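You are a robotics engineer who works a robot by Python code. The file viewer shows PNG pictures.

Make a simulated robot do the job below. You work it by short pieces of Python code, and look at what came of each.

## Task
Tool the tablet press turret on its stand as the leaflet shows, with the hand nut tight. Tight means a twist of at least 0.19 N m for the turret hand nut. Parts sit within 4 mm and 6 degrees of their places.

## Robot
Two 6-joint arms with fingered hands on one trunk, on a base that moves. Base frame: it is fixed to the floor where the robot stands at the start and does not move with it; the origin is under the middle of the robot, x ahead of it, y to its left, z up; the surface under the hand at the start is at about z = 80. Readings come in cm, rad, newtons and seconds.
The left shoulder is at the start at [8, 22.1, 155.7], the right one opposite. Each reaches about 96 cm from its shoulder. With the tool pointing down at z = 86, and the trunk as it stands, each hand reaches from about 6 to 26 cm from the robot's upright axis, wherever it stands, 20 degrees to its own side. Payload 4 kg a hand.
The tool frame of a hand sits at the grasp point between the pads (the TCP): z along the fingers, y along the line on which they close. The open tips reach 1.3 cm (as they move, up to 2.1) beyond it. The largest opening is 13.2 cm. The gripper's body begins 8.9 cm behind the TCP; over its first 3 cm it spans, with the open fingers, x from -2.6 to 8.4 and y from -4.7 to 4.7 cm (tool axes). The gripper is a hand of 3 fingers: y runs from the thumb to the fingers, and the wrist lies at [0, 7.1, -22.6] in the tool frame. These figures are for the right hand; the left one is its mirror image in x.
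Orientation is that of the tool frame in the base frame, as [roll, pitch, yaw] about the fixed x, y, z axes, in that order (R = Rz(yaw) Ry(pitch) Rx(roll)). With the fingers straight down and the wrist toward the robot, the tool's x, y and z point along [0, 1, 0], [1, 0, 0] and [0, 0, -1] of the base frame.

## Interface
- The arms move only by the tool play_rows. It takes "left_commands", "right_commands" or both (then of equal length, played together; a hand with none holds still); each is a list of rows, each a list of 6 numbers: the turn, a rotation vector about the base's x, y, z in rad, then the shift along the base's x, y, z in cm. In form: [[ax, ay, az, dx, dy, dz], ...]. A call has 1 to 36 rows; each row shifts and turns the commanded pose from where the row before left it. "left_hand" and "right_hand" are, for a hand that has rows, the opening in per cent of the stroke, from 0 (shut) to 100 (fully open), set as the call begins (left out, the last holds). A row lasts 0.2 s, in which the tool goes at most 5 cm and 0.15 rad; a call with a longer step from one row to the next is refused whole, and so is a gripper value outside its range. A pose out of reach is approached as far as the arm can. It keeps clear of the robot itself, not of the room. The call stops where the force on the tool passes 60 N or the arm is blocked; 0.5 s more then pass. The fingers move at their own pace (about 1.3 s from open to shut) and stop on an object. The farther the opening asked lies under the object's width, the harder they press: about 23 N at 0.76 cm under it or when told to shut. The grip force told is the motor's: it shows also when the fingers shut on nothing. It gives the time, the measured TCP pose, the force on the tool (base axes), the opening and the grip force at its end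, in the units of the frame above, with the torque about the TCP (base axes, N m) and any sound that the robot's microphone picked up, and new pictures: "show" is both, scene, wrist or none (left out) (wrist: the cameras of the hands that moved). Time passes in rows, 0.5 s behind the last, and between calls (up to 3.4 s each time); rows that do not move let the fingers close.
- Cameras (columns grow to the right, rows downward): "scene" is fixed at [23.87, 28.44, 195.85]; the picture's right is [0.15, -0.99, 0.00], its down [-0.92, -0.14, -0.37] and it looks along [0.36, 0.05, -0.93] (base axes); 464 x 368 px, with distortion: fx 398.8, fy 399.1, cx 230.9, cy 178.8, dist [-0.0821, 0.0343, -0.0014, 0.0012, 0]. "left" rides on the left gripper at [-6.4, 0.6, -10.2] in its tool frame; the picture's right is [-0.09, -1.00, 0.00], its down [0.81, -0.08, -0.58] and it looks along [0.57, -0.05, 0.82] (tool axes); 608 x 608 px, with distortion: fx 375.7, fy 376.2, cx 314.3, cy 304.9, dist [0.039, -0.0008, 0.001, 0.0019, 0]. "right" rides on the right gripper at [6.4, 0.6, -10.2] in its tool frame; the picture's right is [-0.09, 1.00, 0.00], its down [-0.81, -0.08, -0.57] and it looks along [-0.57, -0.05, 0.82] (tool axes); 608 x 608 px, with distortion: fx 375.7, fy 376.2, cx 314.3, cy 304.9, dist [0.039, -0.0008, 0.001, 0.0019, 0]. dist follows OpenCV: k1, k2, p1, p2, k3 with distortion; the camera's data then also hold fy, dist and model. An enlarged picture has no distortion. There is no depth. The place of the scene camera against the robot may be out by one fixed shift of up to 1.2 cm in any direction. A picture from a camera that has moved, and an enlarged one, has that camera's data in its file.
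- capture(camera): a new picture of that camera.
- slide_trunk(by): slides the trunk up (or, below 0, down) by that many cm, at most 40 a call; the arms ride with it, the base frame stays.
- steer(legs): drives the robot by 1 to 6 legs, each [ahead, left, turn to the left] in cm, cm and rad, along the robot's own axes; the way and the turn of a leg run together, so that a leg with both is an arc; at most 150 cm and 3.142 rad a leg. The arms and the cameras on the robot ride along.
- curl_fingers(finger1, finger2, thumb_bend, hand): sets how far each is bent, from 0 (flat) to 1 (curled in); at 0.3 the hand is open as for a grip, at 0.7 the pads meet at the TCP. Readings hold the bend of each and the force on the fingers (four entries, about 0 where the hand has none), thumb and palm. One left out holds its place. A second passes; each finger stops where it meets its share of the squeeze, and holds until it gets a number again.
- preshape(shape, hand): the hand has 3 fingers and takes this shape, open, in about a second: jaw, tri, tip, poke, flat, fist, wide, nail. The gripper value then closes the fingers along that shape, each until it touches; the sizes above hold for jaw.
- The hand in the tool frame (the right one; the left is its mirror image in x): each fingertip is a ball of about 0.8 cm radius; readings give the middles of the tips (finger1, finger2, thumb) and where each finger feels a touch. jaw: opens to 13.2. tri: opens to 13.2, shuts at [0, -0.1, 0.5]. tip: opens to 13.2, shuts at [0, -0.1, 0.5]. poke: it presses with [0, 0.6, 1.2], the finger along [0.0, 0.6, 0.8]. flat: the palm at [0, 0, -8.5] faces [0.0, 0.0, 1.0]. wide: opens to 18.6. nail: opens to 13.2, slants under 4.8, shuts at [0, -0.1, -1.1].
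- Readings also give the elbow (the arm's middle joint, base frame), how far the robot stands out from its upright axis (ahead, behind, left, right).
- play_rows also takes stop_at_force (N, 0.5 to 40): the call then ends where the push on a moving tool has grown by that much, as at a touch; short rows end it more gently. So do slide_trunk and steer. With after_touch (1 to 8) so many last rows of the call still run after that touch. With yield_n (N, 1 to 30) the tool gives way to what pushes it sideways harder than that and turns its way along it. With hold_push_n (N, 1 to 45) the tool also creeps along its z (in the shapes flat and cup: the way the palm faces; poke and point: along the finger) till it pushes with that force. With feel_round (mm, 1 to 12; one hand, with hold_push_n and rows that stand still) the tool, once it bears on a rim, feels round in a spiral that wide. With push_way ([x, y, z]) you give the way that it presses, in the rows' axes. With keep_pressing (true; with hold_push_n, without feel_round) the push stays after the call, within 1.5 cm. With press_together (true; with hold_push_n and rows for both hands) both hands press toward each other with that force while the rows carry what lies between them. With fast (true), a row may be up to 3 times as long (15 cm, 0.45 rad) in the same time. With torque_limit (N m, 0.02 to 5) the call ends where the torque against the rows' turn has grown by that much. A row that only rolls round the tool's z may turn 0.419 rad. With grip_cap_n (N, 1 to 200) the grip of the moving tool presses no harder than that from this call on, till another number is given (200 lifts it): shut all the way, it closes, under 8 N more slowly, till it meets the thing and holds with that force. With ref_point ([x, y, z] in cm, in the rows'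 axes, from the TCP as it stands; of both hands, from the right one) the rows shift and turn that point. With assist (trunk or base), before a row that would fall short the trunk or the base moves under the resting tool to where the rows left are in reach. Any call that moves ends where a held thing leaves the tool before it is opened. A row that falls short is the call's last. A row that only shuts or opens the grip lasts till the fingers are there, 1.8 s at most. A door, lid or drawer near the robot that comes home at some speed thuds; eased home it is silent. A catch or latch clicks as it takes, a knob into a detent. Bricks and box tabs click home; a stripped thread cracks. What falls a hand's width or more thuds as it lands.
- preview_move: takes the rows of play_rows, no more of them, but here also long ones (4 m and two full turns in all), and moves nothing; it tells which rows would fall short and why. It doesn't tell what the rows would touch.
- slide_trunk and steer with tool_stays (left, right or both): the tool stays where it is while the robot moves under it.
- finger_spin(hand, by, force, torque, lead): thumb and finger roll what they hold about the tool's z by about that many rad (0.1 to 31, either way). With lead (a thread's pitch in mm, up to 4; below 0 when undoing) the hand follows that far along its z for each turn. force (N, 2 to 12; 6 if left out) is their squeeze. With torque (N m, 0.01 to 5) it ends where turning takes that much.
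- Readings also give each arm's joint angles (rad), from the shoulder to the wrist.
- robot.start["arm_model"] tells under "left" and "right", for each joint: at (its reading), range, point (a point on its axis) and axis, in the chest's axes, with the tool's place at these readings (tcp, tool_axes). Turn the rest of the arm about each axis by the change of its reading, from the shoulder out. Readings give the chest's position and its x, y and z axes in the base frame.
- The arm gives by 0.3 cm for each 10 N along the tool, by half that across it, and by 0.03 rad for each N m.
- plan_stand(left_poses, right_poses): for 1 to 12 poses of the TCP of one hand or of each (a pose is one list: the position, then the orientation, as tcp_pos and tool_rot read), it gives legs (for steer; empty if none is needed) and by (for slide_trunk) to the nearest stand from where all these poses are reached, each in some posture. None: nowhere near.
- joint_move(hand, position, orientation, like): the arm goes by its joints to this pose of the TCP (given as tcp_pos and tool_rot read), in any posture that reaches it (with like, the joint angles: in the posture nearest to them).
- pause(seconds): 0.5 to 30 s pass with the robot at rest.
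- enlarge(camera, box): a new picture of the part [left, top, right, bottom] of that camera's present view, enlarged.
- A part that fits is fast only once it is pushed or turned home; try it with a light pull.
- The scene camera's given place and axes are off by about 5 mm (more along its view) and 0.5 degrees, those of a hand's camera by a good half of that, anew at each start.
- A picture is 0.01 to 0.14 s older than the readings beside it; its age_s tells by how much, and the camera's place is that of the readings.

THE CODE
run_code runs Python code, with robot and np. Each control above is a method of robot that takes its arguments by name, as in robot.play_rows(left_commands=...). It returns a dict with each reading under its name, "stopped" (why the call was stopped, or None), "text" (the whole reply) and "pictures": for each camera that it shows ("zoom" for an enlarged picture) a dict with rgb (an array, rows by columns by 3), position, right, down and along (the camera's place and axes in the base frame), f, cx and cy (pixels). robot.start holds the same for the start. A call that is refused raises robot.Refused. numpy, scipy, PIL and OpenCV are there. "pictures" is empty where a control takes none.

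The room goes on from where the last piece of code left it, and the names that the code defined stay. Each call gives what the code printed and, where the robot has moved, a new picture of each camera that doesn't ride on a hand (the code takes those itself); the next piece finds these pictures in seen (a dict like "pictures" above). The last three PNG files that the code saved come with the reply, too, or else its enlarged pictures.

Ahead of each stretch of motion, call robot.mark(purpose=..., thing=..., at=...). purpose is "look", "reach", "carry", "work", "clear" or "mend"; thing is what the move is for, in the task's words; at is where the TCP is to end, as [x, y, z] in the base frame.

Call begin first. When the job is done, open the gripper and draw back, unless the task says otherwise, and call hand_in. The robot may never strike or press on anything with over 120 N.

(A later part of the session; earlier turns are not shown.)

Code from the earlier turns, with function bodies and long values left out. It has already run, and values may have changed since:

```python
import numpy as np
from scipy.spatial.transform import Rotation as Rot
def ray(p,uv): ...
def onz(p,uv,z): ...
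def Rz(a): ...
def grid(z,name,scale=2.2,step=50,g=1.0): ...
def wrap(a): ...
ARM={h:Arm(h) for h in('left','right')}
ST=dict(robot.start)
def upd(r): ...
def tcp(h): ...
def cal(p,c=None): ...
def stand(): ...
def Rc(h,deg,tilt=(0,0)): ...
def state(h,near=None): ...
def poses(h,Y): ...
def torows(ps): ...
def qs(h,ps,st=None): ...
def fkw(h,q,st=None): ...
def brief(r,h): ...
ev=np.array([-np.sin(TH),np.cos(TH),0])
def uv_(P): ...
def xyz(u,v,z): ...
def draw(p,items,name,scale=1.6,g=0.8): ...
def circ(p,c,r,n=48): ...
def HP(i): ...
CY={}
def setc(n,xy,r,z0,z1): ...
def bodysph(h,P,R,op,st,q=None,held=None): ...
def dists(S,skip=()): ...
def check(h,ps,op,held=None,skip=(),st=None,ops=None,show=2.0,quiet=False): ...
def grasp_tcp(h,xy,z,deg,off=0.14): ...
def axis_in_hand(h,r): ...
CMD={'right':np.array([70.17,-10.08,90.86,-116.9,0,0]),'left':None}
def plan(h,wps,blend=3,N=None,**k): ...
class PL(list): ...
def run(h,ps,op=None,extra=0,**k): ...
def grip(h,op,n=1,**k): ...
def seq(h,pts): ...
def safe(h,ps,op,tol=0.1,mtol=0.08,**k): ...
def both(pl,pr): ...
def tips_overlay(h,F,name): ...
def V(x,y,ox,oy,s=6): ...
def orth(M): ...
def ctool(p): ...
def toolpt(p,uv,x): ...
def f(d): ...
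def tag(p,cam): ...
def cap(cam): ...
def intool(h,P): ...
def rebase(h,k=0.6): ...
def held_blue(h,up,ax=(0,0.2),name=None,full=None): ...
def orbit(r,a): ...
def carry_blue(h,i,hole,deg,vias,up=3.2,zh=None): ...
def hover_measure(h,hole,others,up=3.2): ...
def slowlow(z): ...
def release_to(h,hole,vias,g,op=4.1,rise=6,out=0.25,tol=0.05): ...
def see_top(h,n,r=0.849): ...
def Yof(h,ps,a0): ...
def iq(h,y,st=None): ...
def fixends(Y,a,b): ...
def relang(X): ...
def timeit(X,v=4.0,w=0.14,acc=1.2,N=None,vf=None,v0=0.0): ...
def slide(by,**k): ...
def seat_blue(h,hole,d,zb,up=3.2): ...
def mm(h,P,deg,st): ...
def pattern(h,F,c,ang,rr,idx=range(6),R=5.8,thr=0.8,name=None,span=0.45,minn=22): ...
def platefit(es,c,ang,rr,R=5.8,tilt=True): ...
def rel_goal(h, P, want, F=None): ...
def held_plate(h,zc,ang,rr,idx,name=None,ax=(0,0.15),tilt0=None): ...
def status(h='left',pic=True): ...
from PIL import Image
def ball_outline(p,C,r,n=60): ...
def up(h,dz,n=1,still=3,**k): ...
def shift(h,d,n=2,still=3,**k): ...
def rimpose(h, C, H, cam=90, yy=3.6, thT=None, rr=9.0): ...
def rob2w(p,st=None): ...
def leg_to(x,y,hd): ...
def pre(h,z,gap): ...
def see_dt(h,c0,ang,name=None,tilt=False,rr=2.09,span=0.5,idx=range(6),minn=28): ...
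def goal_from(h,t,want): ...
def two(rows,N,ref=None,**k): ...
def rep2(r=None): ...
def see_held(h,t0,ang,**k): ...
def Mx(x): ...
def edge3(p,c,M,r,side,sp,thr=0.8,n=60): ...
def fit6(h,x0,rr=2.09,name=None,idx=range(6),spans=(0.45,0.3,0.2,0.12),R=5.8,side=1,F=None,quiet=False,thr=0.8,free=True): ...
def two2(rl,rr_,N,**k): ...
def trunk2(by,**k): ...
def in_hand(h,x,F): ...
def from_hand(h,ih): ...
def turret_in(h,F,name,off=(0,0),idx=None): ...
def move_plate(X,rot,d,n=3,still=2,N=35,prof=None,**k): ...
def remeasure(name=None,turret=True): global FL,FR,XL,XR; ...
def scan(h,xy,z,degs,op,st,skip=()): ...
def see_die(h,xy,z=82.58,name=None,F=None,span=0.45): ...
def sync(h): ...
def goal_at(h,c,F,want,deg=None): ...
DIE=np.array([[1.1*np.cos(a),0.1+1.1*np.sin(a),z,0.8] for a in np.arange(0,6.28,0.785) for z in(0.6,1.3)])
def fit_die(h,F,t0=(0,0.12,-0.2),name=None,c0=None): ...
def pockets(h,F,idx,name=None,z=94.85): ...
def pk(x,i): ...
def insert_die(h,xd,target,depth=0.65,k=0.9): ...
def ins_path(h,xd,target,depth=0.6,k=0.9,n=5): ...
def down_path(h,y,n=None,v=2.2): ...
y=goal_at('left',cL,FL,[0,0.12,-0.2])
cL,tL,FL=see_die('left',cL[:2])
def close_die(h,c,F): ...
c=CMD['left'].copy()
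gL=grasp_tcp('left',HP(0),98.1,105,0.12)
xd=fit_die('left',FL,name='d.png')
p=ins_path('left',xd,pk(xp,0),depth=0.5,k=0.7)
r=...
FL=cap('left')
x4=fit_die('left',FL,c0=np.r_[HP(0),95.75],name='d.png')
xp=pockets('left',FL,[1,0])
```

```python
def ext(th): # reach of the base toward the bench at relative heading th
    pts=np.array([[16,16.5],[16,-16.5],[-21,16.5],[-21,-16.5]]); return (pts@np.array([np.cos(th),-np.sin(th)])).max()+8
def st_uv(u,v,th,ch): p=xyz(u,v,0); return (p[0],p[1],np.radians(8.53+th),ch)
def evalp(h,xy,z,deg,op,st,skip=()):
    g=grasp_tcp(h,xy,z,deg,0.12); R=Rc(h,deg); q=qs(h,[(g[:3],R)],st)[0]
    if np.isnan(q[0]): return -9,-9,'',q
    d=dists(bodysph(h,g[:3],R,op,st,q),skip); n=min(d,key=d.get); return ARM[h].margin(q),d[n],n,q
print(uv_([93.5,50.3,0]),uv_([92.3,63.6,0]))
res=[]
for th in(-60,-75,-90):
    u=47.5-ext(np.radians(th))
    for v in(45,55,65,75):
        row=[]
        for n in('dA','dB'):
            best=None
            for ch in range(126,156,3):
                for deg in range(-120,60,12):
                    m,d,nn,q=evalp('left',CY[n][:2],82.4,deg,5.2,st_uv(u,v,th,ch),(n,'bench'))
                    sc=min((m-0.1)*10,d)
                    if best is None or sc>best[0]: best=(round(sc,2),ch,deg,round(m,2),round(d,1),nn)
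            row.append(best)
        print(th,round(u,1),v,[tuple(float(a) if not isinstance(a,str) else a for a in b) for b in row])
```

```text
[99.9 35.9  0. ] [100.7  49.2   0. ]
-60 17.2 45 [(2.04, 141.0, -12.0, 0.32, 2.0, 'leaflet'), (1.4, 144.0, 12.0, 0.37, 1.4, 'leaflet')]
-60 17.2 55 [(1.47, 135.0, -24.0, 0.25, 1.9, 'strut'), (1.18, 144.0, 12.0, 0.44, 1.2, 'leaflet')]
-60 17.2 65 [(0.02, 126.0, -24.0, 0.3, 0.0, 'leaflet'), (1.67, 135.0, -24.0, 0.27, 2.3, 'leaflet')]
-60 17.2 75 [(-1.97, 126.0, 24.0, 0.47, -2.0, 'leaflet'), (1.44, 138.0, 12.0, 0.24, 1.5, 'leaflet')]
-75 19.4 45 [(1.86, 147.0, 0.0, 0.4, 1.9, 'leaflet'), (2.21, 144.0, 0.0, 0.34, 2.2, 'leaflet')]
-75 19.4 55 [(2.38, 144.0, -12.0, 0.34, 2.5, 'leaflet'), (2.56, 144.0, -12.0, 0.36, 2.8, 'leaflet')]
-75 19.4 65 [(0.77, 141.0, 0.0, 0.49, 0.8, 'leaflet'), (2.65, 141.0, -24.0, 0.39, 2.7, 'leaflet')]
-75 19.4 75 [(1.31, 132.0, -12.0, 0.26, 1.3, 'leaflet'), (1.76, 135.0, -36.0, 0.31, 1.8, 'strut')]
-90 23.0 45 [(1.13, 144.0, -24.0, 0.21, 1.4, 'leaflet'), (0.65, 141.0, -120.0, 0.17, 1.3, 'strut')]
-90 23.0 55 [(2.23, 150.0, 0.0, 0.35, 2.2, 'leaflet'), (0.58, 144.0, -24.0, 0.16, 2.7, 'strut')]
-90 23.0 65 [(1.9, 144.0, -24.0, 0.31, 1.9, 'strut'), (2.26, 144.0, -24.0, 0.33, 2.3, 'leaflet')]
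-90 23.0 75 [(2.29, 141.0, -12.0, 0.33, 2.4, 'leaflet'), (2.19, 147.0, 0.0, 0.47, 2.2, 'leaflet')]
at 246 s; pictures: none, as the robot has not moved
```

```python
for th,v in((-75,55),(-75,60),(-80,58),(-80,63),(-85,66)):
    u=47.5-ext(np.radians(th)); print('== stand',th,round(u,1),v)
    for n in('dA','dB'):
        for ch in(141,144,147):
            print('  ',n,ch,' '.join('%d:%.2f/%.1f%s'%(deg,*evalp('left',CY[n][:2],82.4,deg,5.2,st_uv(u,v,th,ch),(n,'bench'))[:2],evalp('left',CY[n][:2],82.4,deg,5.2,st_uv(u,v,th,ch),(n,'bench'))[2][:2]) for deg in(-30,-20,-10,0,10)))
    for ch in(152,158):
        st=st_uv(u,v,th,ch)
        print('   h1',ch,scan('left',HP(1),98.1,(-5,5,15,25),4.1,st,('dt',)),'| h2',scan('left',HP(2),98.1,(-30,-15,0,15),4.1,st,('dt',)))
        print('   over',ch,[scan('left',xyz(uu,vv,0)[:2],109,(-10,10),3.2,st) for uu,vv in((100,42),(90,40),(82,36))])
```

```text
== stand -75 19.4 55
   dA 141 -30:0.25/1.4st -20:0.43/1.3le -10:0.48/0.2le 0:0.55/-0.7le 10:0.64/-1.4le
   dA 144 -30:-9.00/-9.0 -20:-9.00/-9.0 -10:0.40/2.1le 0:0.58/0.7le 10:0.70/-0.3le
   dA 147 -30:-9.00/-9.0 -20:-9.00/-9.0 -10:-9.00/-9.0 0:-9.00/-9.0 10:0.46/0.8le
   dB 141 -30:0.29/2.2st -20:0.30/1.5le -10:0.34/0.4le 0:0.41/-0.6le 10:0.49/-1.1le
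   dB 144 -30:-9.00/-9.0 -20:-9.00/-9.0 -10:0.41/2.4le 0:0.50/1.0le 10:0.50/-0.0le
   dB 147 -30:-9.00/-9.0 -20:-9.00/-9.0 -10:-9.00/-9.0 0:-9.00/-9.0 10:0.46/1.6le
   h1 152 -5:*0.42/1.2 5:*0.52/1.9 15:*0.49/1.7 25:*0.47/1.5 | h2 -30:*0.23/1.5 -15:*0.40/1.9 0:*0.55/1.3 15:*0.55/0.5dthub
   over 152 ['-10:0.03/8.4 10:*0.21/8.1', '-10:-0.06/2.2 10:0.13/2.2', '-10:-0.04/6.0 10:0.15/6.6']
   h1 158 -5:*0.56/1.2 5:*0.68/1.9 15:*0.66/1.7 25:*0.57/1.5 | h2 -30:*0.37/1.5 -15:*0.53/1.9 0:*0.70/1.3 15:*0.63/0.5dthub
   over 158 ['-10:*0.15/8.4 10:*0.33/8.1', '-10:0.06/2.2 10:*0.26/2.2', '-10:0.08/6.0 10:*0.28/6.6']
== stand -75 19.4 60
   dA 141 -30:-9.00/-9.0 -20:0.27/2.2st -10:0.53/0.9le 0:0.64/-0.2le 10:0.72/-1.0le
   dA 144 -30:-9.00/-9.0 -20:-9.00/-9.0 -10:-9.00/-9.0 0:0.43/1.5le 10:0.59/0.3le
   dA 147 -30:-9.00/-9.0 -20:-9.00/-9.0 -10:-9.00/-9.0 0:-9.00/-9.0 10:-9.00/-9.0
   dB 141 -30:0.33/2.2st -20:0.34/1.5le -10:0.39/0.4le 0:0.46/-0.6le 10:0.54/-1.3le
   dB 144 -30:-9.00/-9.0 -20:-9.00/-9.0 -10:0.41/2.4le 0:0.56/1.0le 10:0.59/-0.0le
   dB 147 -30:-9.00/-9.0 -20:-9.00/-9.0 -10:-9.00/-9.0 0:-9.00/-9.0 10:0.47/1.6le
   h1 152 -5:*0.49/1.2 5:*0.59/1.9 15:*0.56/1.7 25:*0.37/1.5 | h2 -30:*0.30/1.5 -15:*0.46/1.9 0:*0.61/1.3 15:*0.46/0.5dthub
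   over 152 ['-10:0.10/8.4 10:*0.28/8.1', '-10:0.01/2.2 10:*0.20/2.2', '-10:0.04/6.0 10:*0.22/6.6']
   h1 158 -5:*0.63/1.2 5:*0.74/1.9 15:*0.64/1.7 25:*0.44/1.5 | h2 -30:*0.44/1.5 -15:*0.60/1.9 0:*0.76/1.3 15:*0.53/0.5dthub
   over 158 ['-10:*0.22/8.4 10:*0.40/8.1', '-10:0.13/2.2 10:*0.32/2.2', '-10:*0.16/6.0 10:*0.36/6.6']
== stand -80 20.5 58
   dA 141 -30:0.38/1.4st -20:0.41/0.8le -10:0.47/-0.2le 0:0.55/-0.9le 10:0.64/-1.5le
   dA 144 -30:-9.00/-9.0 -20:-9.00/-9.0 -10:0.50/1.6le 0:0.64/0.4le 10:0.66/-0.5le
   dA 147 -30:-9.00/-9.0 -20:-9.00/-9.0 -10:-9.00/-9.0 0:0.33/2.1le 10:0.54/0.6le
   dB 141 -30:0.23/1.9le -20:0.27/0.8le -10:0.33/-0.2le 0:0.40/-0.9le 10:0.43/-1.4le
   dB 144 -30:-9.00/-9.0 -20:0.34/3.0st -10:0.44/1.6le 0:0.43/0.5le 10:0.43/-0.4le
   dB 147 -30:-9.00/-9.0 -20:-9.00/-9.0 -10:-9.00/-9.0 0:0.39/2.5le 10:0.43/1.1le
   h1 152 -5:*0.45/1.2 5:*0.51/1.9 15:*0.49/1.7 25:*0.45/1.5 | h2 -30:*0.25/1.5 -15:*0.42/1.9 0:*0.57/1.3 15:*0.51/0.5dthub
   over 152 ['-10:0.03/8.4 10:*0.22/8.1', '-10:-0.05/2.2 10:0.14/2.2', '-10:-0.03/6.0 10:*0.16/6.6']
   h1 158 -5:*0.59/1.2 5:*0.68/1.9 15:*0.66/1.7 25:*0.53/1.5 | h2 -30:*0.39/1.5 -15:*0.55/1.9 0:*0.72/1.3 15:*0.59/0.5dthub
   over 158 ['-10:*0.15/8.4 10:*0.33/8.1', '-10:0.07/2.2 10:*0.26/2.2', '-10:0.09/6.0 10:*0.30/6.6']
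== stand -80 20.5 63
   dA 141 -30:-9.00/-9.0 -20:0.41/2.0le -10:0.57/0.5le 0:0.64/-0.4le 10:0.72/-1.2le
   dA 144 -30:-9.00/-9.0 -20:-9.00/-9.0 -10:-9.00/-9.0 0:0.51/1.1le 10:0.64/0.0le
   dA 147 -30:-9.00/-9.0 -20:-9.00/-9.0 -10:-9.00/-9.0 0:-9.00/-9.0 10:0.34/1.2le
   dB 141 -30:0.28/2.1le -20:0.32/0.9le -10:0.38/-0.1le 0:0.45/-0.9le 10:0.52/-1.5le
   dB 144 -30:-9.00/-9.0 -20:0.31/3.0st -10:0.49/1.7le 0:0.52/0.5le 10:0.52/-0.3le
   dB 147 -30:-9.00/-9.0 -20:-9.00/-9.0 -10:-9.00/-9.0 0:0.38/2.5le 10:0.52/1.1le
   h1 152 -5:*0.51/1.2 5:*0.60/1.9 15:*0.53/1.7 25:*0.34/1.5 | h2 -30:*0.32/1.5 -15:*0.48/1.9 0:*0.62/1.3 15:*0.43/0.5dthub
   over 152 ['-10:0.10/8.4 10:*0.28/8.1', '-10:0.02/2.2 10:*0.21/2.2', '-10:0.05/6.0 10:*0.23/6.6']
   h1 158 -5:*0.65/1.2 5:*0.76/1.9 15:*0.61/1.7 25:*0.40/1.5 | h2 -30:*0.46/1.5 -15:*0.62/1.9 0:*0.77/1.3 15:*0.50/0.5dthub
   over 158 ['-10:*0.22/8.4 10:*0.40/8.1', '-10:0.14/2.2 10:*0.33/2.2', '-10:*0.17/6.0 10:*0.37/6.6']
== stand -85 21.7 66
   dA 141 -30:-9.00/-9.0 -20:0.49/1.5le -10:0.56/0.3le 0:0.64/-0.5le 10:0.68/-1.3le
   dA 144 -30:-9.00/-9.0 -20:-9.00/-9.0 -10:0.37/2.4le 0:0.56/0.9le 10:0.68/-0.1le
   dA 147 -30:-9.00/-9.0 -20:-9.00/-9.0 -10:-9.00/-9.0 0:-9.00/-9.0 10:0.43/1.0le
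   dB 141 -30:0.25/1.5le -20:0.30/0.5le -10:0.37/-0.3le 0:0.45/-1.1le 10:0.45/-1.7le
   dB 144 -30:-9.00/-9.0 -20:0.43/2.5le -10:0.45/1.2le 0:0.45/0.2le 10:0.45/-0.6le
   dB 147 -30:-9.00/-9.0 -20:-9.00/-9.0 -10:-9.00/-9.0 0:0.45/2.0le 10:0.45/0.8le
   h1 152 -5:*0.53/1.2 5:*0.60/1.9 15:*0.49/1.7 25:*0.30/1.5 | h2 -30:*0.34/1.5 -15:*0.50/1.9 0:*0.64/1.3 15:*0.40/0.5dthub
   over 152 ['-10:0.10/8.4 10:*0.28/8.1', '-10:0.03/2.2 10:*0.22/2.2', '-10:0.06/6.0 10:*0.24/6.6']
   h1 158 -5:*0.67/1.2 5:*0.76/1.9 15:*0.57/1.7 25:*0.36/1.5 | h2 -30:*0.48/1.5 -15:*0.64/1.9 0:*0.76/1.3 15:*0.46/0.5dthub
   over 158 ['-10:*0.22/8.4 10:*0.40/8.1', '-10:0.15/2.2 10:*0.34/2.2', '-10:*0.19/6.0 10:*0.38/6.6']
at 246 s; pictures: none, as the robot has not moved
```

```python
SS=st_uv(20.5,61.5,-80,157.7); print(SS,leg_to(*SS[:3]))
s=stand(); st1=(*s[:3],s[3]+8.9); c=CMD['left'].copy(); c[2]+=8.9
q0=iq('left',c,st1); print(c,q0)
for rel in([38,58],[34,62],[42,55]):
  for dcam in(20,35,50):
    az=np.degrees(np.arctan2(rel[1]-22.1,rel[0]-8)); y=np.r_[rob2w([*rel,109.6],st1),np.degrees(s[2])+az+dcam+360]; q=iq('left',y,st1)
    yw=rob2w([*rel,109.6],SS); print(rel,dcam,np.round(y,1),np.round(q,2),round(ARM['left'].margin(q),2),'after drive',uv_(yw),round(y[3]-360+np.degrees(SS[2]-s[2])))
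```

```text
(np.float64(11.143229303245294), np.float64(63.86179171222254), np.float64(-1.2473868164003472), 157.7) [-19.538031421177177, 25.575930125887748, -1.2723868164003471]
[ 57.727  40.682 105.321 105.      0.007   0.014] [-0.537 -0.043  0.     1.949 -0.47  -1.405 -2.413]
[38, 58] 20 [ 48.9  92.8 109.6 431.5] [ 1.03  0.21  0.    1.76  0.69 -1.76  1.98] 0.25 after drive [ 84.2  34.1 109.6] -1
[38, 58] 35 [ 48.9  92.8 109.6 446.5] [ 1.01  0.17  0.    1.82  0.61 -1.62  2.19] 0.39 after drive [ 84.2  34.1 109.6] 14
[38, 58] 50 [ 48.9  92.8 109.6 461.5] [ 0.99  0.13  0.    1.87  0.48 -1.49  2.42] 0.51 after drive [ 84.2  34.1 109.6] 29
[34, 62] 20 [ 44.8  96.7 109.6 438.3] [ 1.14  0.23  0.    1.74  0.69 -1.75  1.98] 0.25 after drive [ 87.5  38.8 109.6] 5
[34, 62] 35 [ 44.8  96.7 109.6 453.3] [ 1.13  0.19  0.    1.8   0.61 -1.61  2.19] 0.39 after drive [ 87.5  38.8 109.6] 20
[34, 62] 50 [ 44.8  96.7 109.6 468.3] [ 1.1   0.15  0.    1.84  0.48 -1.49  2.42] 0.52 after drive [ 87.5  38.8 109.6] 35
[42, 55] 20 [ 53.   89.9 109.6 425.5] [ 0.92  0.23  0.    1.75  0.69 -1.76  1.98] 0.25 after drive [ 82.   29.7 109.6] -7
[42, 55] 35 [ 53.   89.9 109.6 440.5] [ 0.9   0.18  0.    1.81  0.61 -1.62  2.19] 0.39 after drive [ 82.   29.7 109.6] 8
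[42, 55] 50 [ 53.   89.9 109.6 455.5] [ 0.88  0.14  0.    1.86  0.48 -1.49  2.42] 0.52 after drive [ 82.   29.7 109.6] 23
at 246 s; pictures: none, as the robot has not moved
```

```python
CMD0={h:CMD[h].copy() for h in CMD}
for h in CMD: CMD[h][2]+=8.9
rel=[38,58]; az=np.degrees(np.arctan2(rel[1]-22.1,rel[0]-8)); yE=np.r_[rob2w([*rel,109.8],st1),np.degrees(s[2])+az+31+360]; qE=iq('left',yE,st1)
q1=iq('left',[56.0,49,107.0,116],st1); print(q1)
def spinpath(h,Qs,yE,n,st):
    Qs=np.array(Qs); d=np.r_[0,np.cumsum(np.linalg.norm(np.diff(Qs,axis=0)*np.array([2.2,2,1,1.5,1,1,1]),axis=1))]
    from scipy.interpolate import PchipInterpolator
    f=PchipInterpolator(d,Qs); t=np.linspace(0,1,n+1); w=np.minimum(1,np.minimum((np.arange(n)+0.6)/3,(n-np.arange(n)-0.4)/3)); u=np.r_[0,np.cumsum(w)]/w.sum()*d[-1]
    Q=f(u); Y=fixends(Yof(h,[fkw(h,q,st)[:2] for q in Q],CMD[h][3]),CMD[h],yE); ps=PL(poses(h,Y)); ps.Y=Y; return ps,Q
try:
    ps,Q=spinpath('left',[q0,q1,qE],yE,17,st1); rows=np.array(torows(ps)); print(np.round(ps.Y,1)); print(np.round(np.linalg.norm(rows[:,:3],axis=1),2),np.round(np.linalg.norm(rows[:,3:],axis=1),1))
    check('left',ps,4.1,st=st1,show=6)
finally:
    for h in CMD: CMD[h]=CMD0[h].copy()
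```

```text
[-0.361 -0.149  0.     2.105 -0.476 -1.441 -2.416]
[[ 57.7  40.7 105.3 105.    0.    0. ]
 [ 57.5  42.3 105.6 107.    0.    0. ]
 [ 56.4  46.5 106.6 112.2   0.   -0. ]
 [ 56.1  51.1 107.  119.8  -0.    0. ]
 [ 56.3  55.1 106.8 129.9  -0.    0. ]
 [ 56.5  58.5 106.7 142.2  -0.1  -0. ]
 [ 57.   61.4 106.7 156.8  -0.2  -0.1]
 [ 58.1  64.2 107.1 173.8  -0.3  -0.3]
 [ 59.7  67.6 108.  193.8  -0.3  -0.5]
 [ 61.3  71.9 109.3 217.3  -0.2  -0.7]
 [ 62.2  77.5 110.9 245.4   0.   -0.9]
 [ 61.6  84.  112.3 278.5   0.3  -1. ]
 [ 59.1  90.3 112.8 315.9   0.7  -0.8]
 [ 55.1  95.  112.  354.8   0.8  -0.5]
 [ 51.   96.7 110.4 391.8   0.7  -0.2]
 [ 48.9  95.4 109.3 420.5   0.3  -0. ]
 [ 48.7  93.6 109.5 436.7   0.1   0. ]
 [ 48.9  92.8 109.8 442.5   0.    0. ]]
[0.03 0.09 0.13 0.18 0.23 0.28 0.33 0.38 0.43 0.48 0.52 0.57 0.61 0.65 0.59 0.37 0.14] [1.7 4.4 4.6 4.1 3.4 2.9 3.1 3.8 4.8 5.9 6.6 6.8 6.2 4.7 2.7 1.8 0.9]
left rows 17 joint margin 0.34 at 14.7 elbow min 1.81 max joint step 0.59 near: {'hex': (2.73, 0.0), 'stud': (3.55, 0.0), 'dthub': (4.38, 0.0)}
at 246 s; pictures: none, as the robot has not moved
```

```python
from scipy.interpolate import PchipInterpolator
def spinpath(h,Qs,yE,st,v=7,w=0.39,acc=2.2,N=None):
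    Qs=np.array(Qs); d=np.r_[0,np.cumsum(np.linalg.norm(np.diff(Qs,axis=0),axis=1))]; f=PchipInterpolator(d,Qs); Q=f(np.linspace(0,d[-1],160))
    X=fixends(Yof(h,[fkw(h,q,st)[:2] for q in Q],CMD[h][3]),CMD[h],yE); Y=timeit(X,v=v,w=w,acc=acc,N=N); ps=PL(poses(h,Y)); ps.Y=Y; return ps
for h in CMD: CMD[h][2]+=8.9
try:
    ps=spinpath('left',[q0,q1,qE],yE,st1); rows=np.array(torows(ps)); print(np.round(np.linalg.norm(rows[:,:3],axis=1),2),np.round(np.linalg.norm(rows[:,3:],axis=1),1))
    m,d=check('left',ps,4.1,st=st1,show=8)
finally:
    for h in CMD: CMD[h]=CMD0[h].copy()
if m>0.15 and d>1.5 and np.linalg.norm(rows[:,:3],axis=1).max()<0.44:
    robot.mark(purpose='clear',thing='brass die',at=[57.7,40.7,105.3]); slide(8.9)
    pv=robot.preview_move(left_commands=[list(map(float,r_)) for r_ in rows]); print(pv['text'][:600])
```

```text
[0.03 0.07 0.09 0.12 0.26 0.37 0.38 0.38 0.38 0.38 0.38 0.38 0.38 0.38 0.38 0.38 0.38 0.38 0.3  0.18 0.07] [1.2 3.3 3.9 3.8 5.9 5.7 4.3 4.1 4.3 4.6 4.7 4.7 4.3 3.8 3.  2.2 1.7 2.  2.3 1.7 0.7]
left rows 21 joint margin 0.34 at 17.7 elbow min 1.81 max joint step 0.38 near: {'hex': (2.73, 0.0), 'stud': (3.55, 0.0), 'dthub': (4.38, 0.0), 'trolley': (5.75, 17.0)}
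t 247.3 stop None left tcp [57.71, 40.88, 105.24] cam 105.3 z-axis [-0.012  0.009 -1.   ] F [-0.5, -0.9, 0.0] T [0.0, 0.01, 0.02] open 4.16 grip 0.1 q [-0.527, -0.042, 0.0, 1.944, -0.471, -1.393, -2.417] chest 158.12
  >> stops so far: 1, the hardest at 88 N
t 247.3 stop None right tcp [50.3, 6.17, 109.77] cam -130.3 z-axis [-0.004 -0.003 -1.   ] F [0.6, 0.0, -0.5] T [0.01, 0.02, 0.04] open 4.1 grip 0.0 q [0.068, -0.33, 0.0, 2.34, -0.414, -1.44, -2.55] chest 158.12
  >> stops so far: 1, the hardest at 88 N
every row is in reach
left fingertips at the last pose, as now bent (base frame): [[46.2, 94.3, 109.2], [45.9, 92.0, 109.2], [51.8, 92.4, 109.3]]
at 247 s; pictures: scene
```

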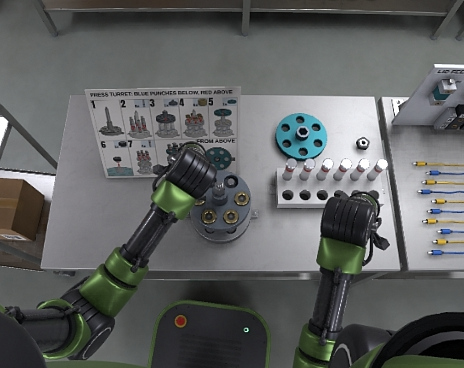

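```python
robot.mark(purpose='reach',thing='brass die behind the leaflet',at=[float(v) for v in yE[:3]])
r=run('left',ps,5.2,fast=True); print(CMD['left'],state('left',near=442))
Image.fromarray(cap('left')['rgb']).save('l.png')
s0=np.array(stand()); lg=leg_to(*SS[:3]); relL=Rz(-s0[2])@(CMD['left'][:3]-np.r_[s0[:2],0]); relR=Rz(-s0[2])@(CMD['right'][:3]-np.r_[s0[:2],0])
for t in np.linspace(0,1,9):
    th=lg[2]*t; d=Rz(s0[2]+th/2)@np.array([lg[0],lg[1],0])*t*np.sinc(th/2/np.pi); st=(s0[0]+d[0],s0[1]+d[1],s0[2]+th,s0[3]); o=[]
    for h,rel_ in(('left',relL),('right',relR)):
        y=np.r_[rob2w(rel_,st),CMD[h][3]+np.degrees(th)]; S=bodysph(h,y[:3],Rc(h,y[3]),5.2,st,iq(h,y,st)); o.append((uv_(y[:3]),sorted([(round(float(v),1),k) for k,v in dists(S).items()])[0]))
    u_=uv_([st[0],st[1],0]); print(round(t,2),u_[:2],round(u_[0]+ext(st[2]-0.149),1),o)
```

```text
t 252.6 stop None left tcp [48.82, 92.94, 109.78] cam 82.6 z-axis [-0.005  0.001 -1.   ] F [-0.6, -0.2, 0.8] T [-0.03, 0.04, -0.02] open 5.26 grip 0.2 q [1.014, 0.194, 0.0, 1.799, 0.634, -1.656, 2.138] chest 157.89
  >> left joints allow a turn about the tool's z of: [0.524, -0.873]
  >> stops so far: 1, the hardest at 88 N
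   err [-0.098  0.178 -0.02   0.049  0.001  0.005]
[ 48.918  92.762 109.8   442.548   0.      0.   ] [ 48.82   92.94  109.78  442.597   0.001   0.005]
0.0 [17.3 31.6] 43.2 [(array([ 62.1,  84.5, 109.8]), (12.1, 'trolley')), (array([ 50.3,  -1.5, 109.9]), (23.4, 'dt'))]
0.12 [15.5 35.2] 43.5 [(array([ 68.2,  80.3, 109.8]), (15.3, 'trolley')), (array([ 42.9,  -2.7, 109.9]), (27.4, 'dt'))]
0.25 [14.4 39.1] 43.9 [(array([ 73.5,  75.3, 109.8]), (15.3, 'leaflet')), (array([ 35.4,  -2.7, 109.9]), (29.6, 'bench'))]
0.38 [13.8 43.1] 44.3 [(array([ 78. ,  69.4, 109.8]), (9.4, 'leaflet')), (array([ 28. ,  -1.5, 109.9]), (32.7, 'bench'))]
0.5 [14.  47.1] 45.0 [(array([ 81.5,  62.9, 109.8]), (6.3, 'leaflet')), (array([ 20.9,   0.8, 109.9]), (36.8, 'bench'))]
0.62 [14.7 51. ] 45.5 [(array([ 83.9,  56. , 109.8]), (4.9, 'leaflet')), (array([ 14.2,   4.2, 109.9]), (40.9, 'bench'))]
0.75 [16.1 54.8] 46.2 [(array([ 85.2,  48.8, 109.8]), (4.4, 'leaflet')), (array([  8.2,   8.7, 109.9]), (45.0, 'bench'))]
0.88 [18.  58.3] 46.8 [(array([ 85.3,  41.4, 109.8]), (4.7, 'leaflet')), (array([  2.9,  14. , 109.9]), (48.8, 'bench'))]
1.0 [20.5 61.5] 47.5 [(array([ 84.2,  34.1, 109.8]), (5.2, 'leaflet')), (array([ -1.4,  20.2, 109.9]), (52.1, 'bench'))]
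at 253 s; pictures: scene, l.png
```

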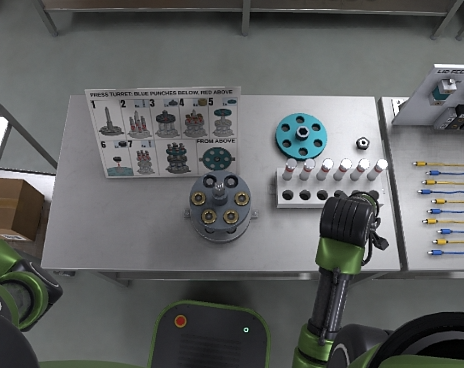

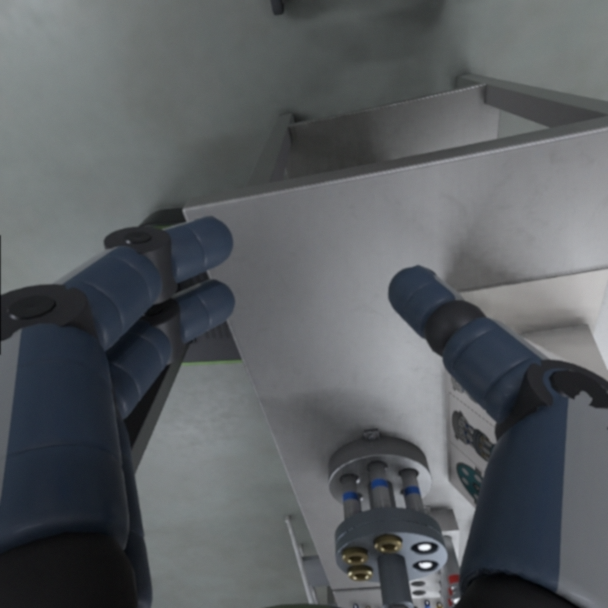

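```python
def drive(sp,**k):
    s0=np.array(stand()); rel={h:(Rz(-s0[2])@(CMD[h][:3]-np.r_[s0[:2],0]),Rz(-s0[2])@np.r_[CMD[h][4:6],0]) for h in CMD}
    r=upd(robot.steer(legs=[leg_to(*sp[:3])],**k)); s1=stand()
    for h in CMD:
        if k.get('tool_stays') in(h,'both'): continue
        CMD[h]=np.r_[rob2w(rel[h][0],s1),CMD[h][3]+np.degrees(wrap(s1[2]-s0[2])),(Rz(s1[2])@rel[h][1])[:2]]
    print(r['stopped'],r['robot x, y, heading'],np.round(sp,3))
    for h in CMD: brief(r,h); print('   err',np.round(state(h,near=CMD[h][3])-CMD[h],3))
    return r
robot.mark(purpose='reach',thing='brass die behind the leaflet',at=[78.2,46.2,109.8])
r=drive(SS); CMD['left'][3]-=360; print(CMD)
FL=cap('left'); grid(FL,'l.png',1.8,g=0.8)
```

```text
None [10.68, 63.68, -1.268] [ 11.143  63.862  -1.247 157.7  ]
t 256.0 stop None right tcp [-5.01, 19.47, 109.89] cam 155.6 z-axis [-0.008  0.002 -1.   ] F [0.5, -0.5, 0.0] T [-0.02, -0.01, -0.01] open 4.1 grip 0.0 q [0.068, -0.33, 0.0, 2.342, -0.412, -1.442, -2.55] chest 157.97
  >> stops so far: 1, the hardest at 88 N
  >> cut short: leg 1
   err [ 0.756 -0.4   -0.01  -0.301  0.002  0.008]
t 256.0 stop None left tcp [77.97, 44.83, 109.75] cam 8.6 z-axis [-0.001  0.004 -1.   ] F [0.6, -0.2, -0.2] T [0.0, 0.05, 0.01] open 5.26 grip 0.1 q [1.012, 0.194, 0.0, 1.799, 0.632, -1.656, 2.138] chest 157.97
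  >> stops so far: 1, the hardest at 88 N
  >> cut short: leg 1
   err [ 0.597  0.126 -0.05   0.106  0.004  0.001]
{'right': array([  -5.766,   19.87 ,  109.9  , -204.083,    0.   ,    0.   ]), 'left': array([ 77.373,  44.704, 109.8  ,   8.465,   0.   ,   0.   ])}
at 256 s; pictures: scene, l.png
```

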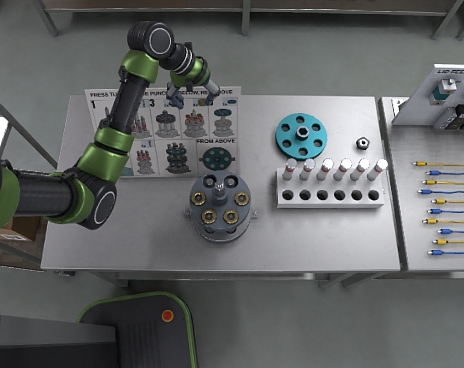

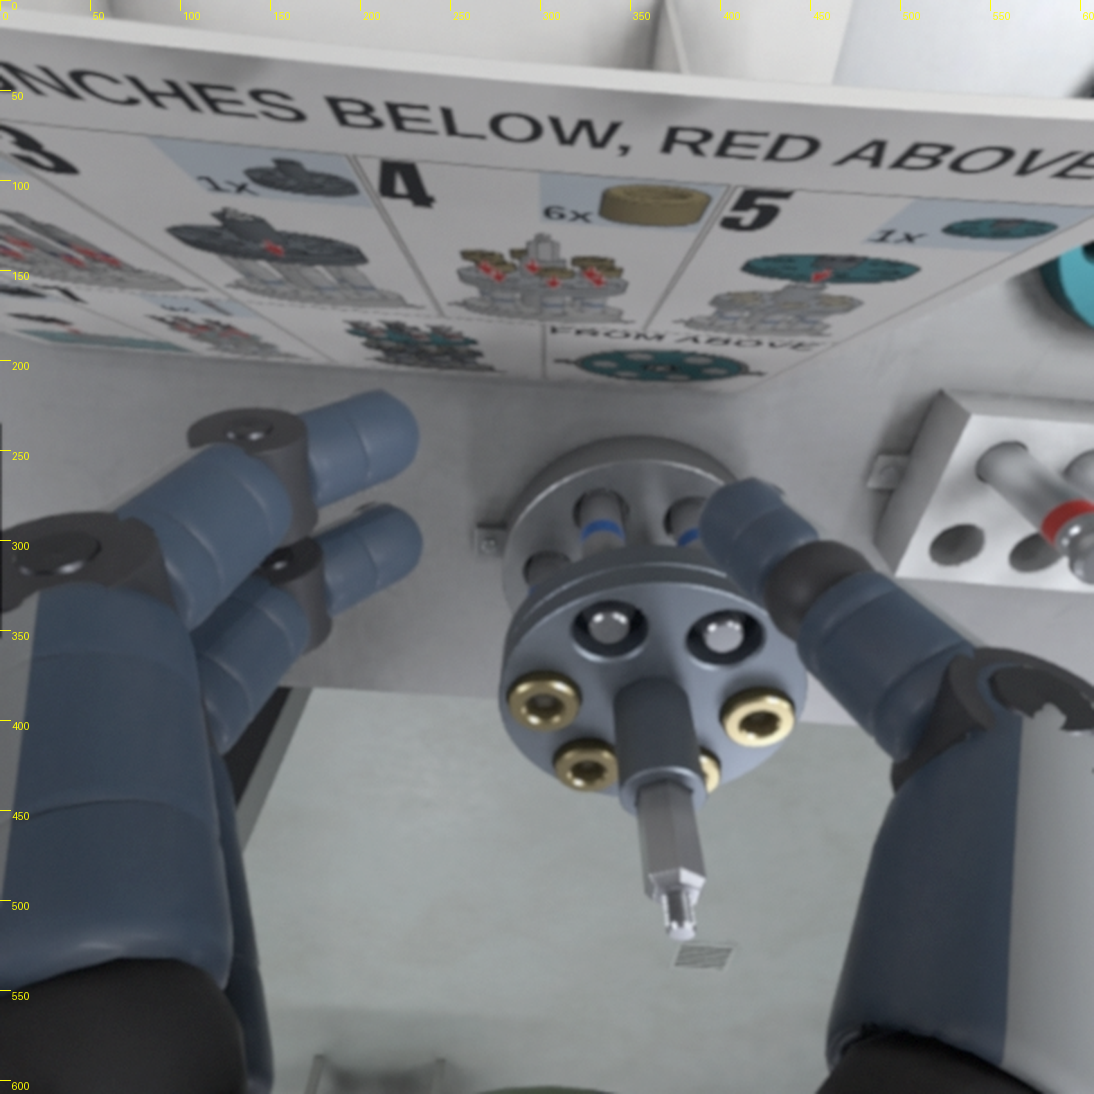

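```python
print(r['text'])
for h in('left','right'):
    P,R,pts=fkw(h,np.array(ST[h+'_joint angles'])); print(h,np.round(tcp(h)-P,2))
```

```text
clock: 256.0
left_tcp_pos: [77.97, 44.83, 109.75]
left_tool_rot: [3.138, 0.0, -2.992]
left_wrist_force: [0.6, -0.2, -0.2]
left_wrist_torque: [0.0, 0.05, 0.01]
left_opening: 5.26
left_grip_force: 0.1
left_shape: jaw
left_bend: [0.54, 0.54, 0.54]
left_finger forces: [0.0, 0.0, 0.1, 0.1, 0.1, 0.1]
left_fingertips: [[-1.15, 3.45, 0.58], [1.19, 3.4, 0.46], [0.01, -3.47, 0.45]]
left_joint angles: [1.012, 0.194, 0.0, 1.799, 0.632, -1.656, 2.138]
left_elbow: [44.86, 59.81, 122.0]
right_tcp_pos: [-5.01, 19.47, 109.89]
right_tool_rot: [-3.14, -0.008, 2.716]
right_wrist_force: [0.5, -0.5, 0.0]
right_wrist_torque: [-0.02, -0.01, -0.01]
right_opening: 4.1
right_grip_force: 0.0
right_shape: jaw
right_bend: [0.58, 0.57, 0.57]
right_finger forces: [0.0, 0.1, 0.1, 0.0, 0.0, 0.0]
right_fingertips: [[1.22, 2.78, 0.53], [-1.21, 2.87, 0.61], [-0.01, -2.87, 0.41]]
right_joint angles: [0.068, -0.33, 0.0, 2.342, -0.412, -1.442, -2.55]
right_elbow: [-9.8, 57.59, 121.37]
trunk travel left (down, up): [-83.3, 0.7]
robot x, y, heading: [10.68, 63.68, -1.268]
stands out: [45.4, 29.0, 67.3, 35.1]
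chest position: [11.15, 63.57, 157.97]
chest axes: [[0.3013, -0.9535, -0.0007], [0.9535, 0.3013, -0.0016], [0.0017, -0.0002, 1.0]]
stops so far: 1, the hardest at 88 N
cut short: leg 1
left [0.15 0.45 0.02]
right [ 0.12 -0.04  0.32]
at 256 s; pictures: none, as the robot has not moved
```

```python
def stand():
    c=ST['chest position']; ax=ST['chest axes'][0]; hd=float(np.arctan2(ax[1],ax[0])); o=Rz(hd)@np.array([0.3,0.08,0]); return (c[0]-o[0],c[1]-o[1],hd,c[2]-0.4)
print(stand())
for h in('left','right'):
    P,R,pts=fkw(h,np.array(ST[h+'_joint angles'])); print(h,np.round(tcp(h)-P,2))
CMD['left'][:2]=tcp('left')[:2]; CMD['right'][:2]=tcp('right')[:2]
g=grasp_tcp('left',CY['dA'][:2],109.6,-3,0.1); p=plan('left',[g],v=4); safe('left',p,5.2,show=5)
robot.mark(purpose='reach',thing='brass die behind the leaflet',at=[float(v) for v in g[:3]])
r=run('left',p); FL=cap('left')
draw(FL,[circ(FL,np.r_[CY[n][:2],82.58],1.9) for n in('dA','dB')],'l.png',1.9,g=0.9)
```

```text
(np.float64(10.983325328043467), np.float64(63.831953342655105), -1.2647317525067578, 157.57)
left [-0.22  0.08  0.02]
right [-0.33 -0.14  0.32]
left rows 8 joint margin 0.3 at 4.7 elbow min 1.13 max joint step 0.15 near: {'leaflet': (2.94, 3.7)}
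t 259.0 stop None left tcp [93.5, 50.11, 109.56] cam -2.8 z-axis [ 0.001  0.002 -1.   ] F [-0.2, -0.1, 1.1] T [0.01, 0.0, 0.03] open 5.26 grip 0.1 q [1.173, 0.632, 0.0, 1.115, 0.7, -1.676, 1.717] chest 158.08
  >> left joints allow a turn about the tool's z of: [0.698, -1.222]
  >> stops so far: 1, the hardest at 88 N
   err [ 0.005 -0.09  -0.04   0.159  0.002 -0.001]
at 259 s; pictures: scene, l.png
```

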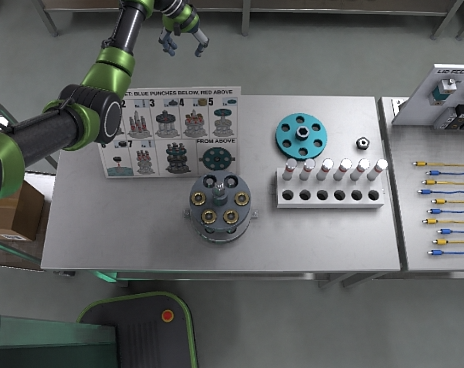

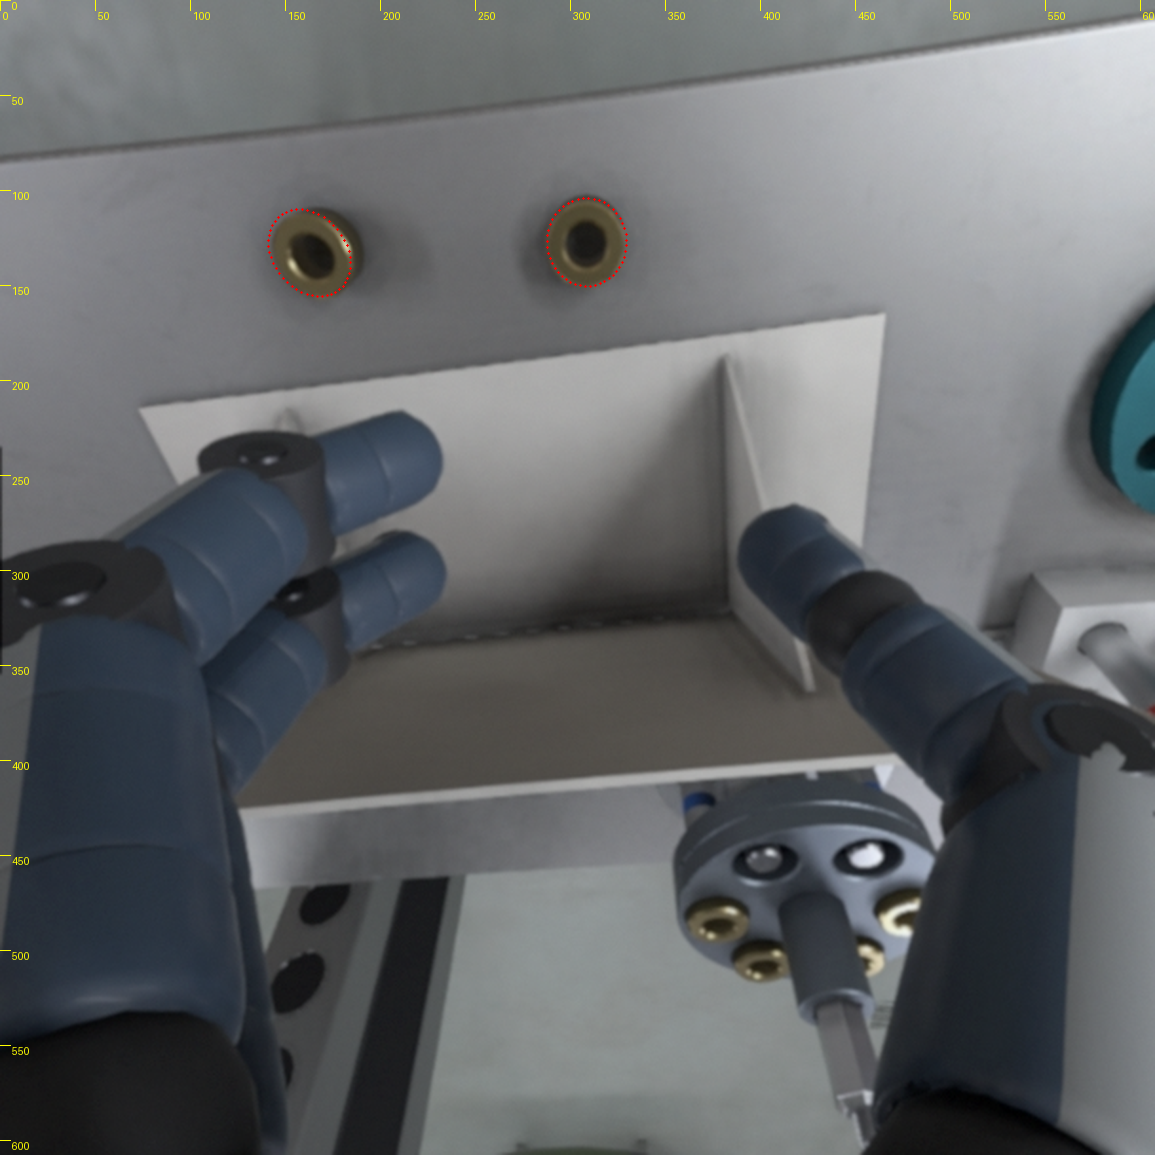

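```python
cA,tA,_=see_die('left',CY['dA'][:2],F=FL); cB,tB,_=see_die('left',CY['dB'][:2],F=FL)
q=cal(FL); px=lambda *a: np.array(a,float).reshape(-1,2)/1.9
print('top edge @105.3',[uv_(p) for p in onz(q,px(243,807,893,753,243,814,893,765),105.3)])
print('foot',[uv_(p) for p in onz(q,px(140,408,884,315,725,357,288,412),80.5)])
FS=cap('scene'); qs_=cal(FS)
# plane of the top edge from each camera
def plane(q,uv): d=ray(q,uv); n=np.cross(d[0],d[1]); return n/np.linalg.norm(n),np.array(q['position'])
n1,o1=plane(q,px(243,810,893,759)); n2,o2=plane(qs_,np.array([[85.,90.],[240.5,86.5]]))
for v in(25,45,62):
    P=np.linalg.solve([n1,n2,ev],[n1@o1,n2@o2,v]); print(uv_(P))
print('rib top',[uv_(onz(q,px(810,688),z)[0]) for z in(92,95,98)])
setc('dA',cA[:2],1.9,80,82.6); setc('dB',cB[:2],1.9,80,82.6)
```

```text
left die [93.39 50.33 82.58] r 1.738 67 free [93.39 50.33 82.54] in hand [ 0.17  0.39 27.09]
left die [92.15 63.54 82.58] r 1.74 67 free [92.14 63.54 82.58] in hand [ 2.01 13.52 27.08]
top edge @105.3 [array([ 88.5,  47.8, 105.3]), array([ 89. ,  27.5, 105.3]), array([ 88.1,  47.9, 105.3]), array([ 88.5,  27.5, 105.3])]
foot [array([93.4, 62.3, 80.5]), array([94.5, 20.6, 80.5]), array([93.1, 28.9, 80.5]), array([92.4, 54. , 80.5])]
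[ 90.3  25.  106.5]
[ 89.8  45.  106.5]
[ 89.3  62.  106.4]
rib top [array([78.8, 26.1, 92. ]), array([81.8, 27. , 95. ]), array([84.7, 27.9, 98. ])]
at 259 s; pictures: 918_zoom.png, 919_zoom.png
```

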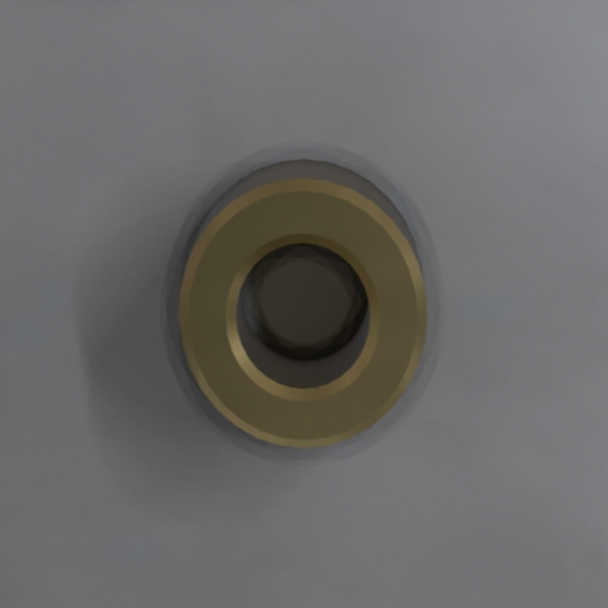

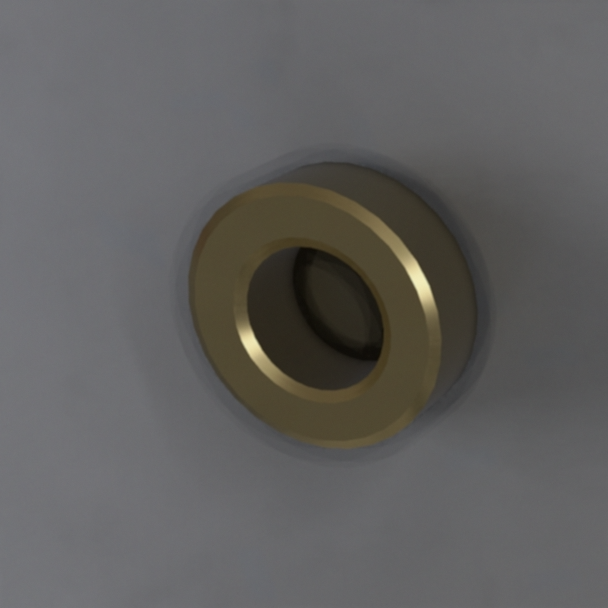

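```python
r1=robot.enlarge(camera='left',box=[170,370,330,470]); z1=tag(r1['pictures']['zoom'],'left'); grid(z1,'z1.png',1.6,g=0.8)
r2=robot.enlarge(camera='scene',box=[150,65,260,125]); z2=tag(r2['pictures']['zoom'],'scene'); grid(z2,'z2.png',2.2,g=0.8)
```

```text
at 259 s; pictures: z1.png, z2.png
```

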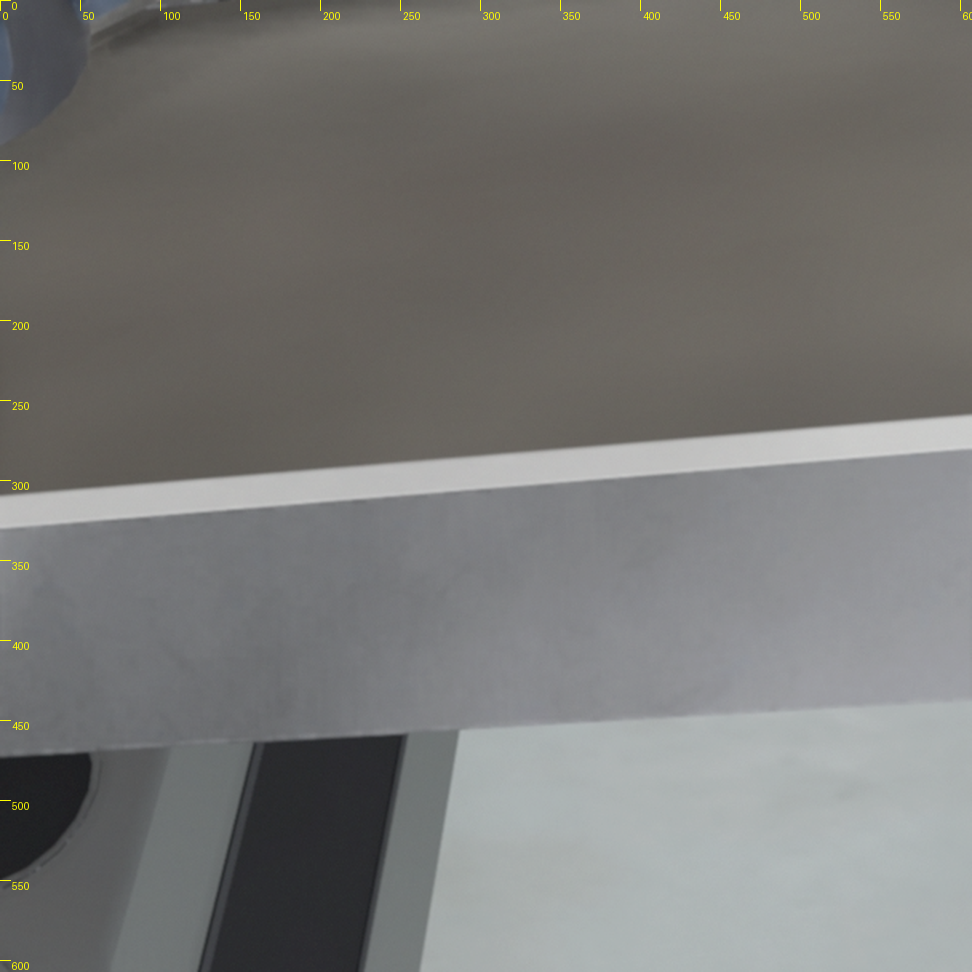

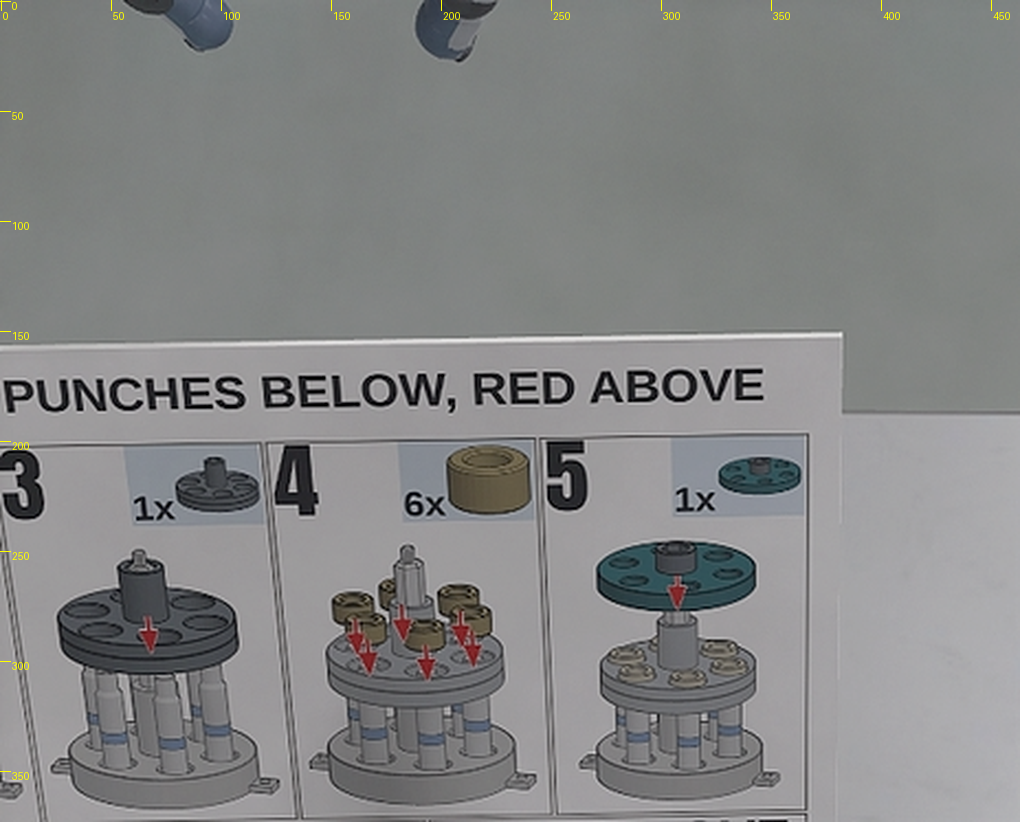

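```python
n1,o1=plane(cal(z1),np.array([[0,528],[972,448]])/1.6); n2,o2=plane(cal(z2),np.array([[0,350],[842,336]])/2.2)
q=cal(FL); Rt0=Rot.from_euler('xyz',[3.138,0,-2.992]).as_matrix(); P0=np.array([77.97,44.83,109.75]); Rrel=Rt0@FL['Rt'].T
q3=dict(q); q3['position']=P0+Rrel@(q['position']-FL['tcp'])
for k_ in('right','down','along'): q3[k_]=Rrel@np.array(q[k_])
n3,o3=plane(q3,np.array([[0,36],[1094,125]])/1.8)
for v in(25,45,62):
    print(uv_(np.linalg.solve([n1,n2,ev],[n1@o1,n2@o2,v])),uv_(np.linalg.solve([n1,n3,ev],[n1@o1,n3@o3,v])),uv_(np.linalg.solve([n2,n3,ev],[n2@o2,n3@o3,v])))
```

```text
[ 90.2  25.  106.6] [ 90.2  25.  106.7] [ 90.2  25.  106.6]
[ 89.6  45.  106.6] [ 89.6  45.  106.6] [ 89.6  45.  106.6]
[ 89.1  62.  106.6] [ 89.1  62.  106.6] [ 89.1  62.  106.6]
at 259 s; pictures: none, as the robot has not moved
```

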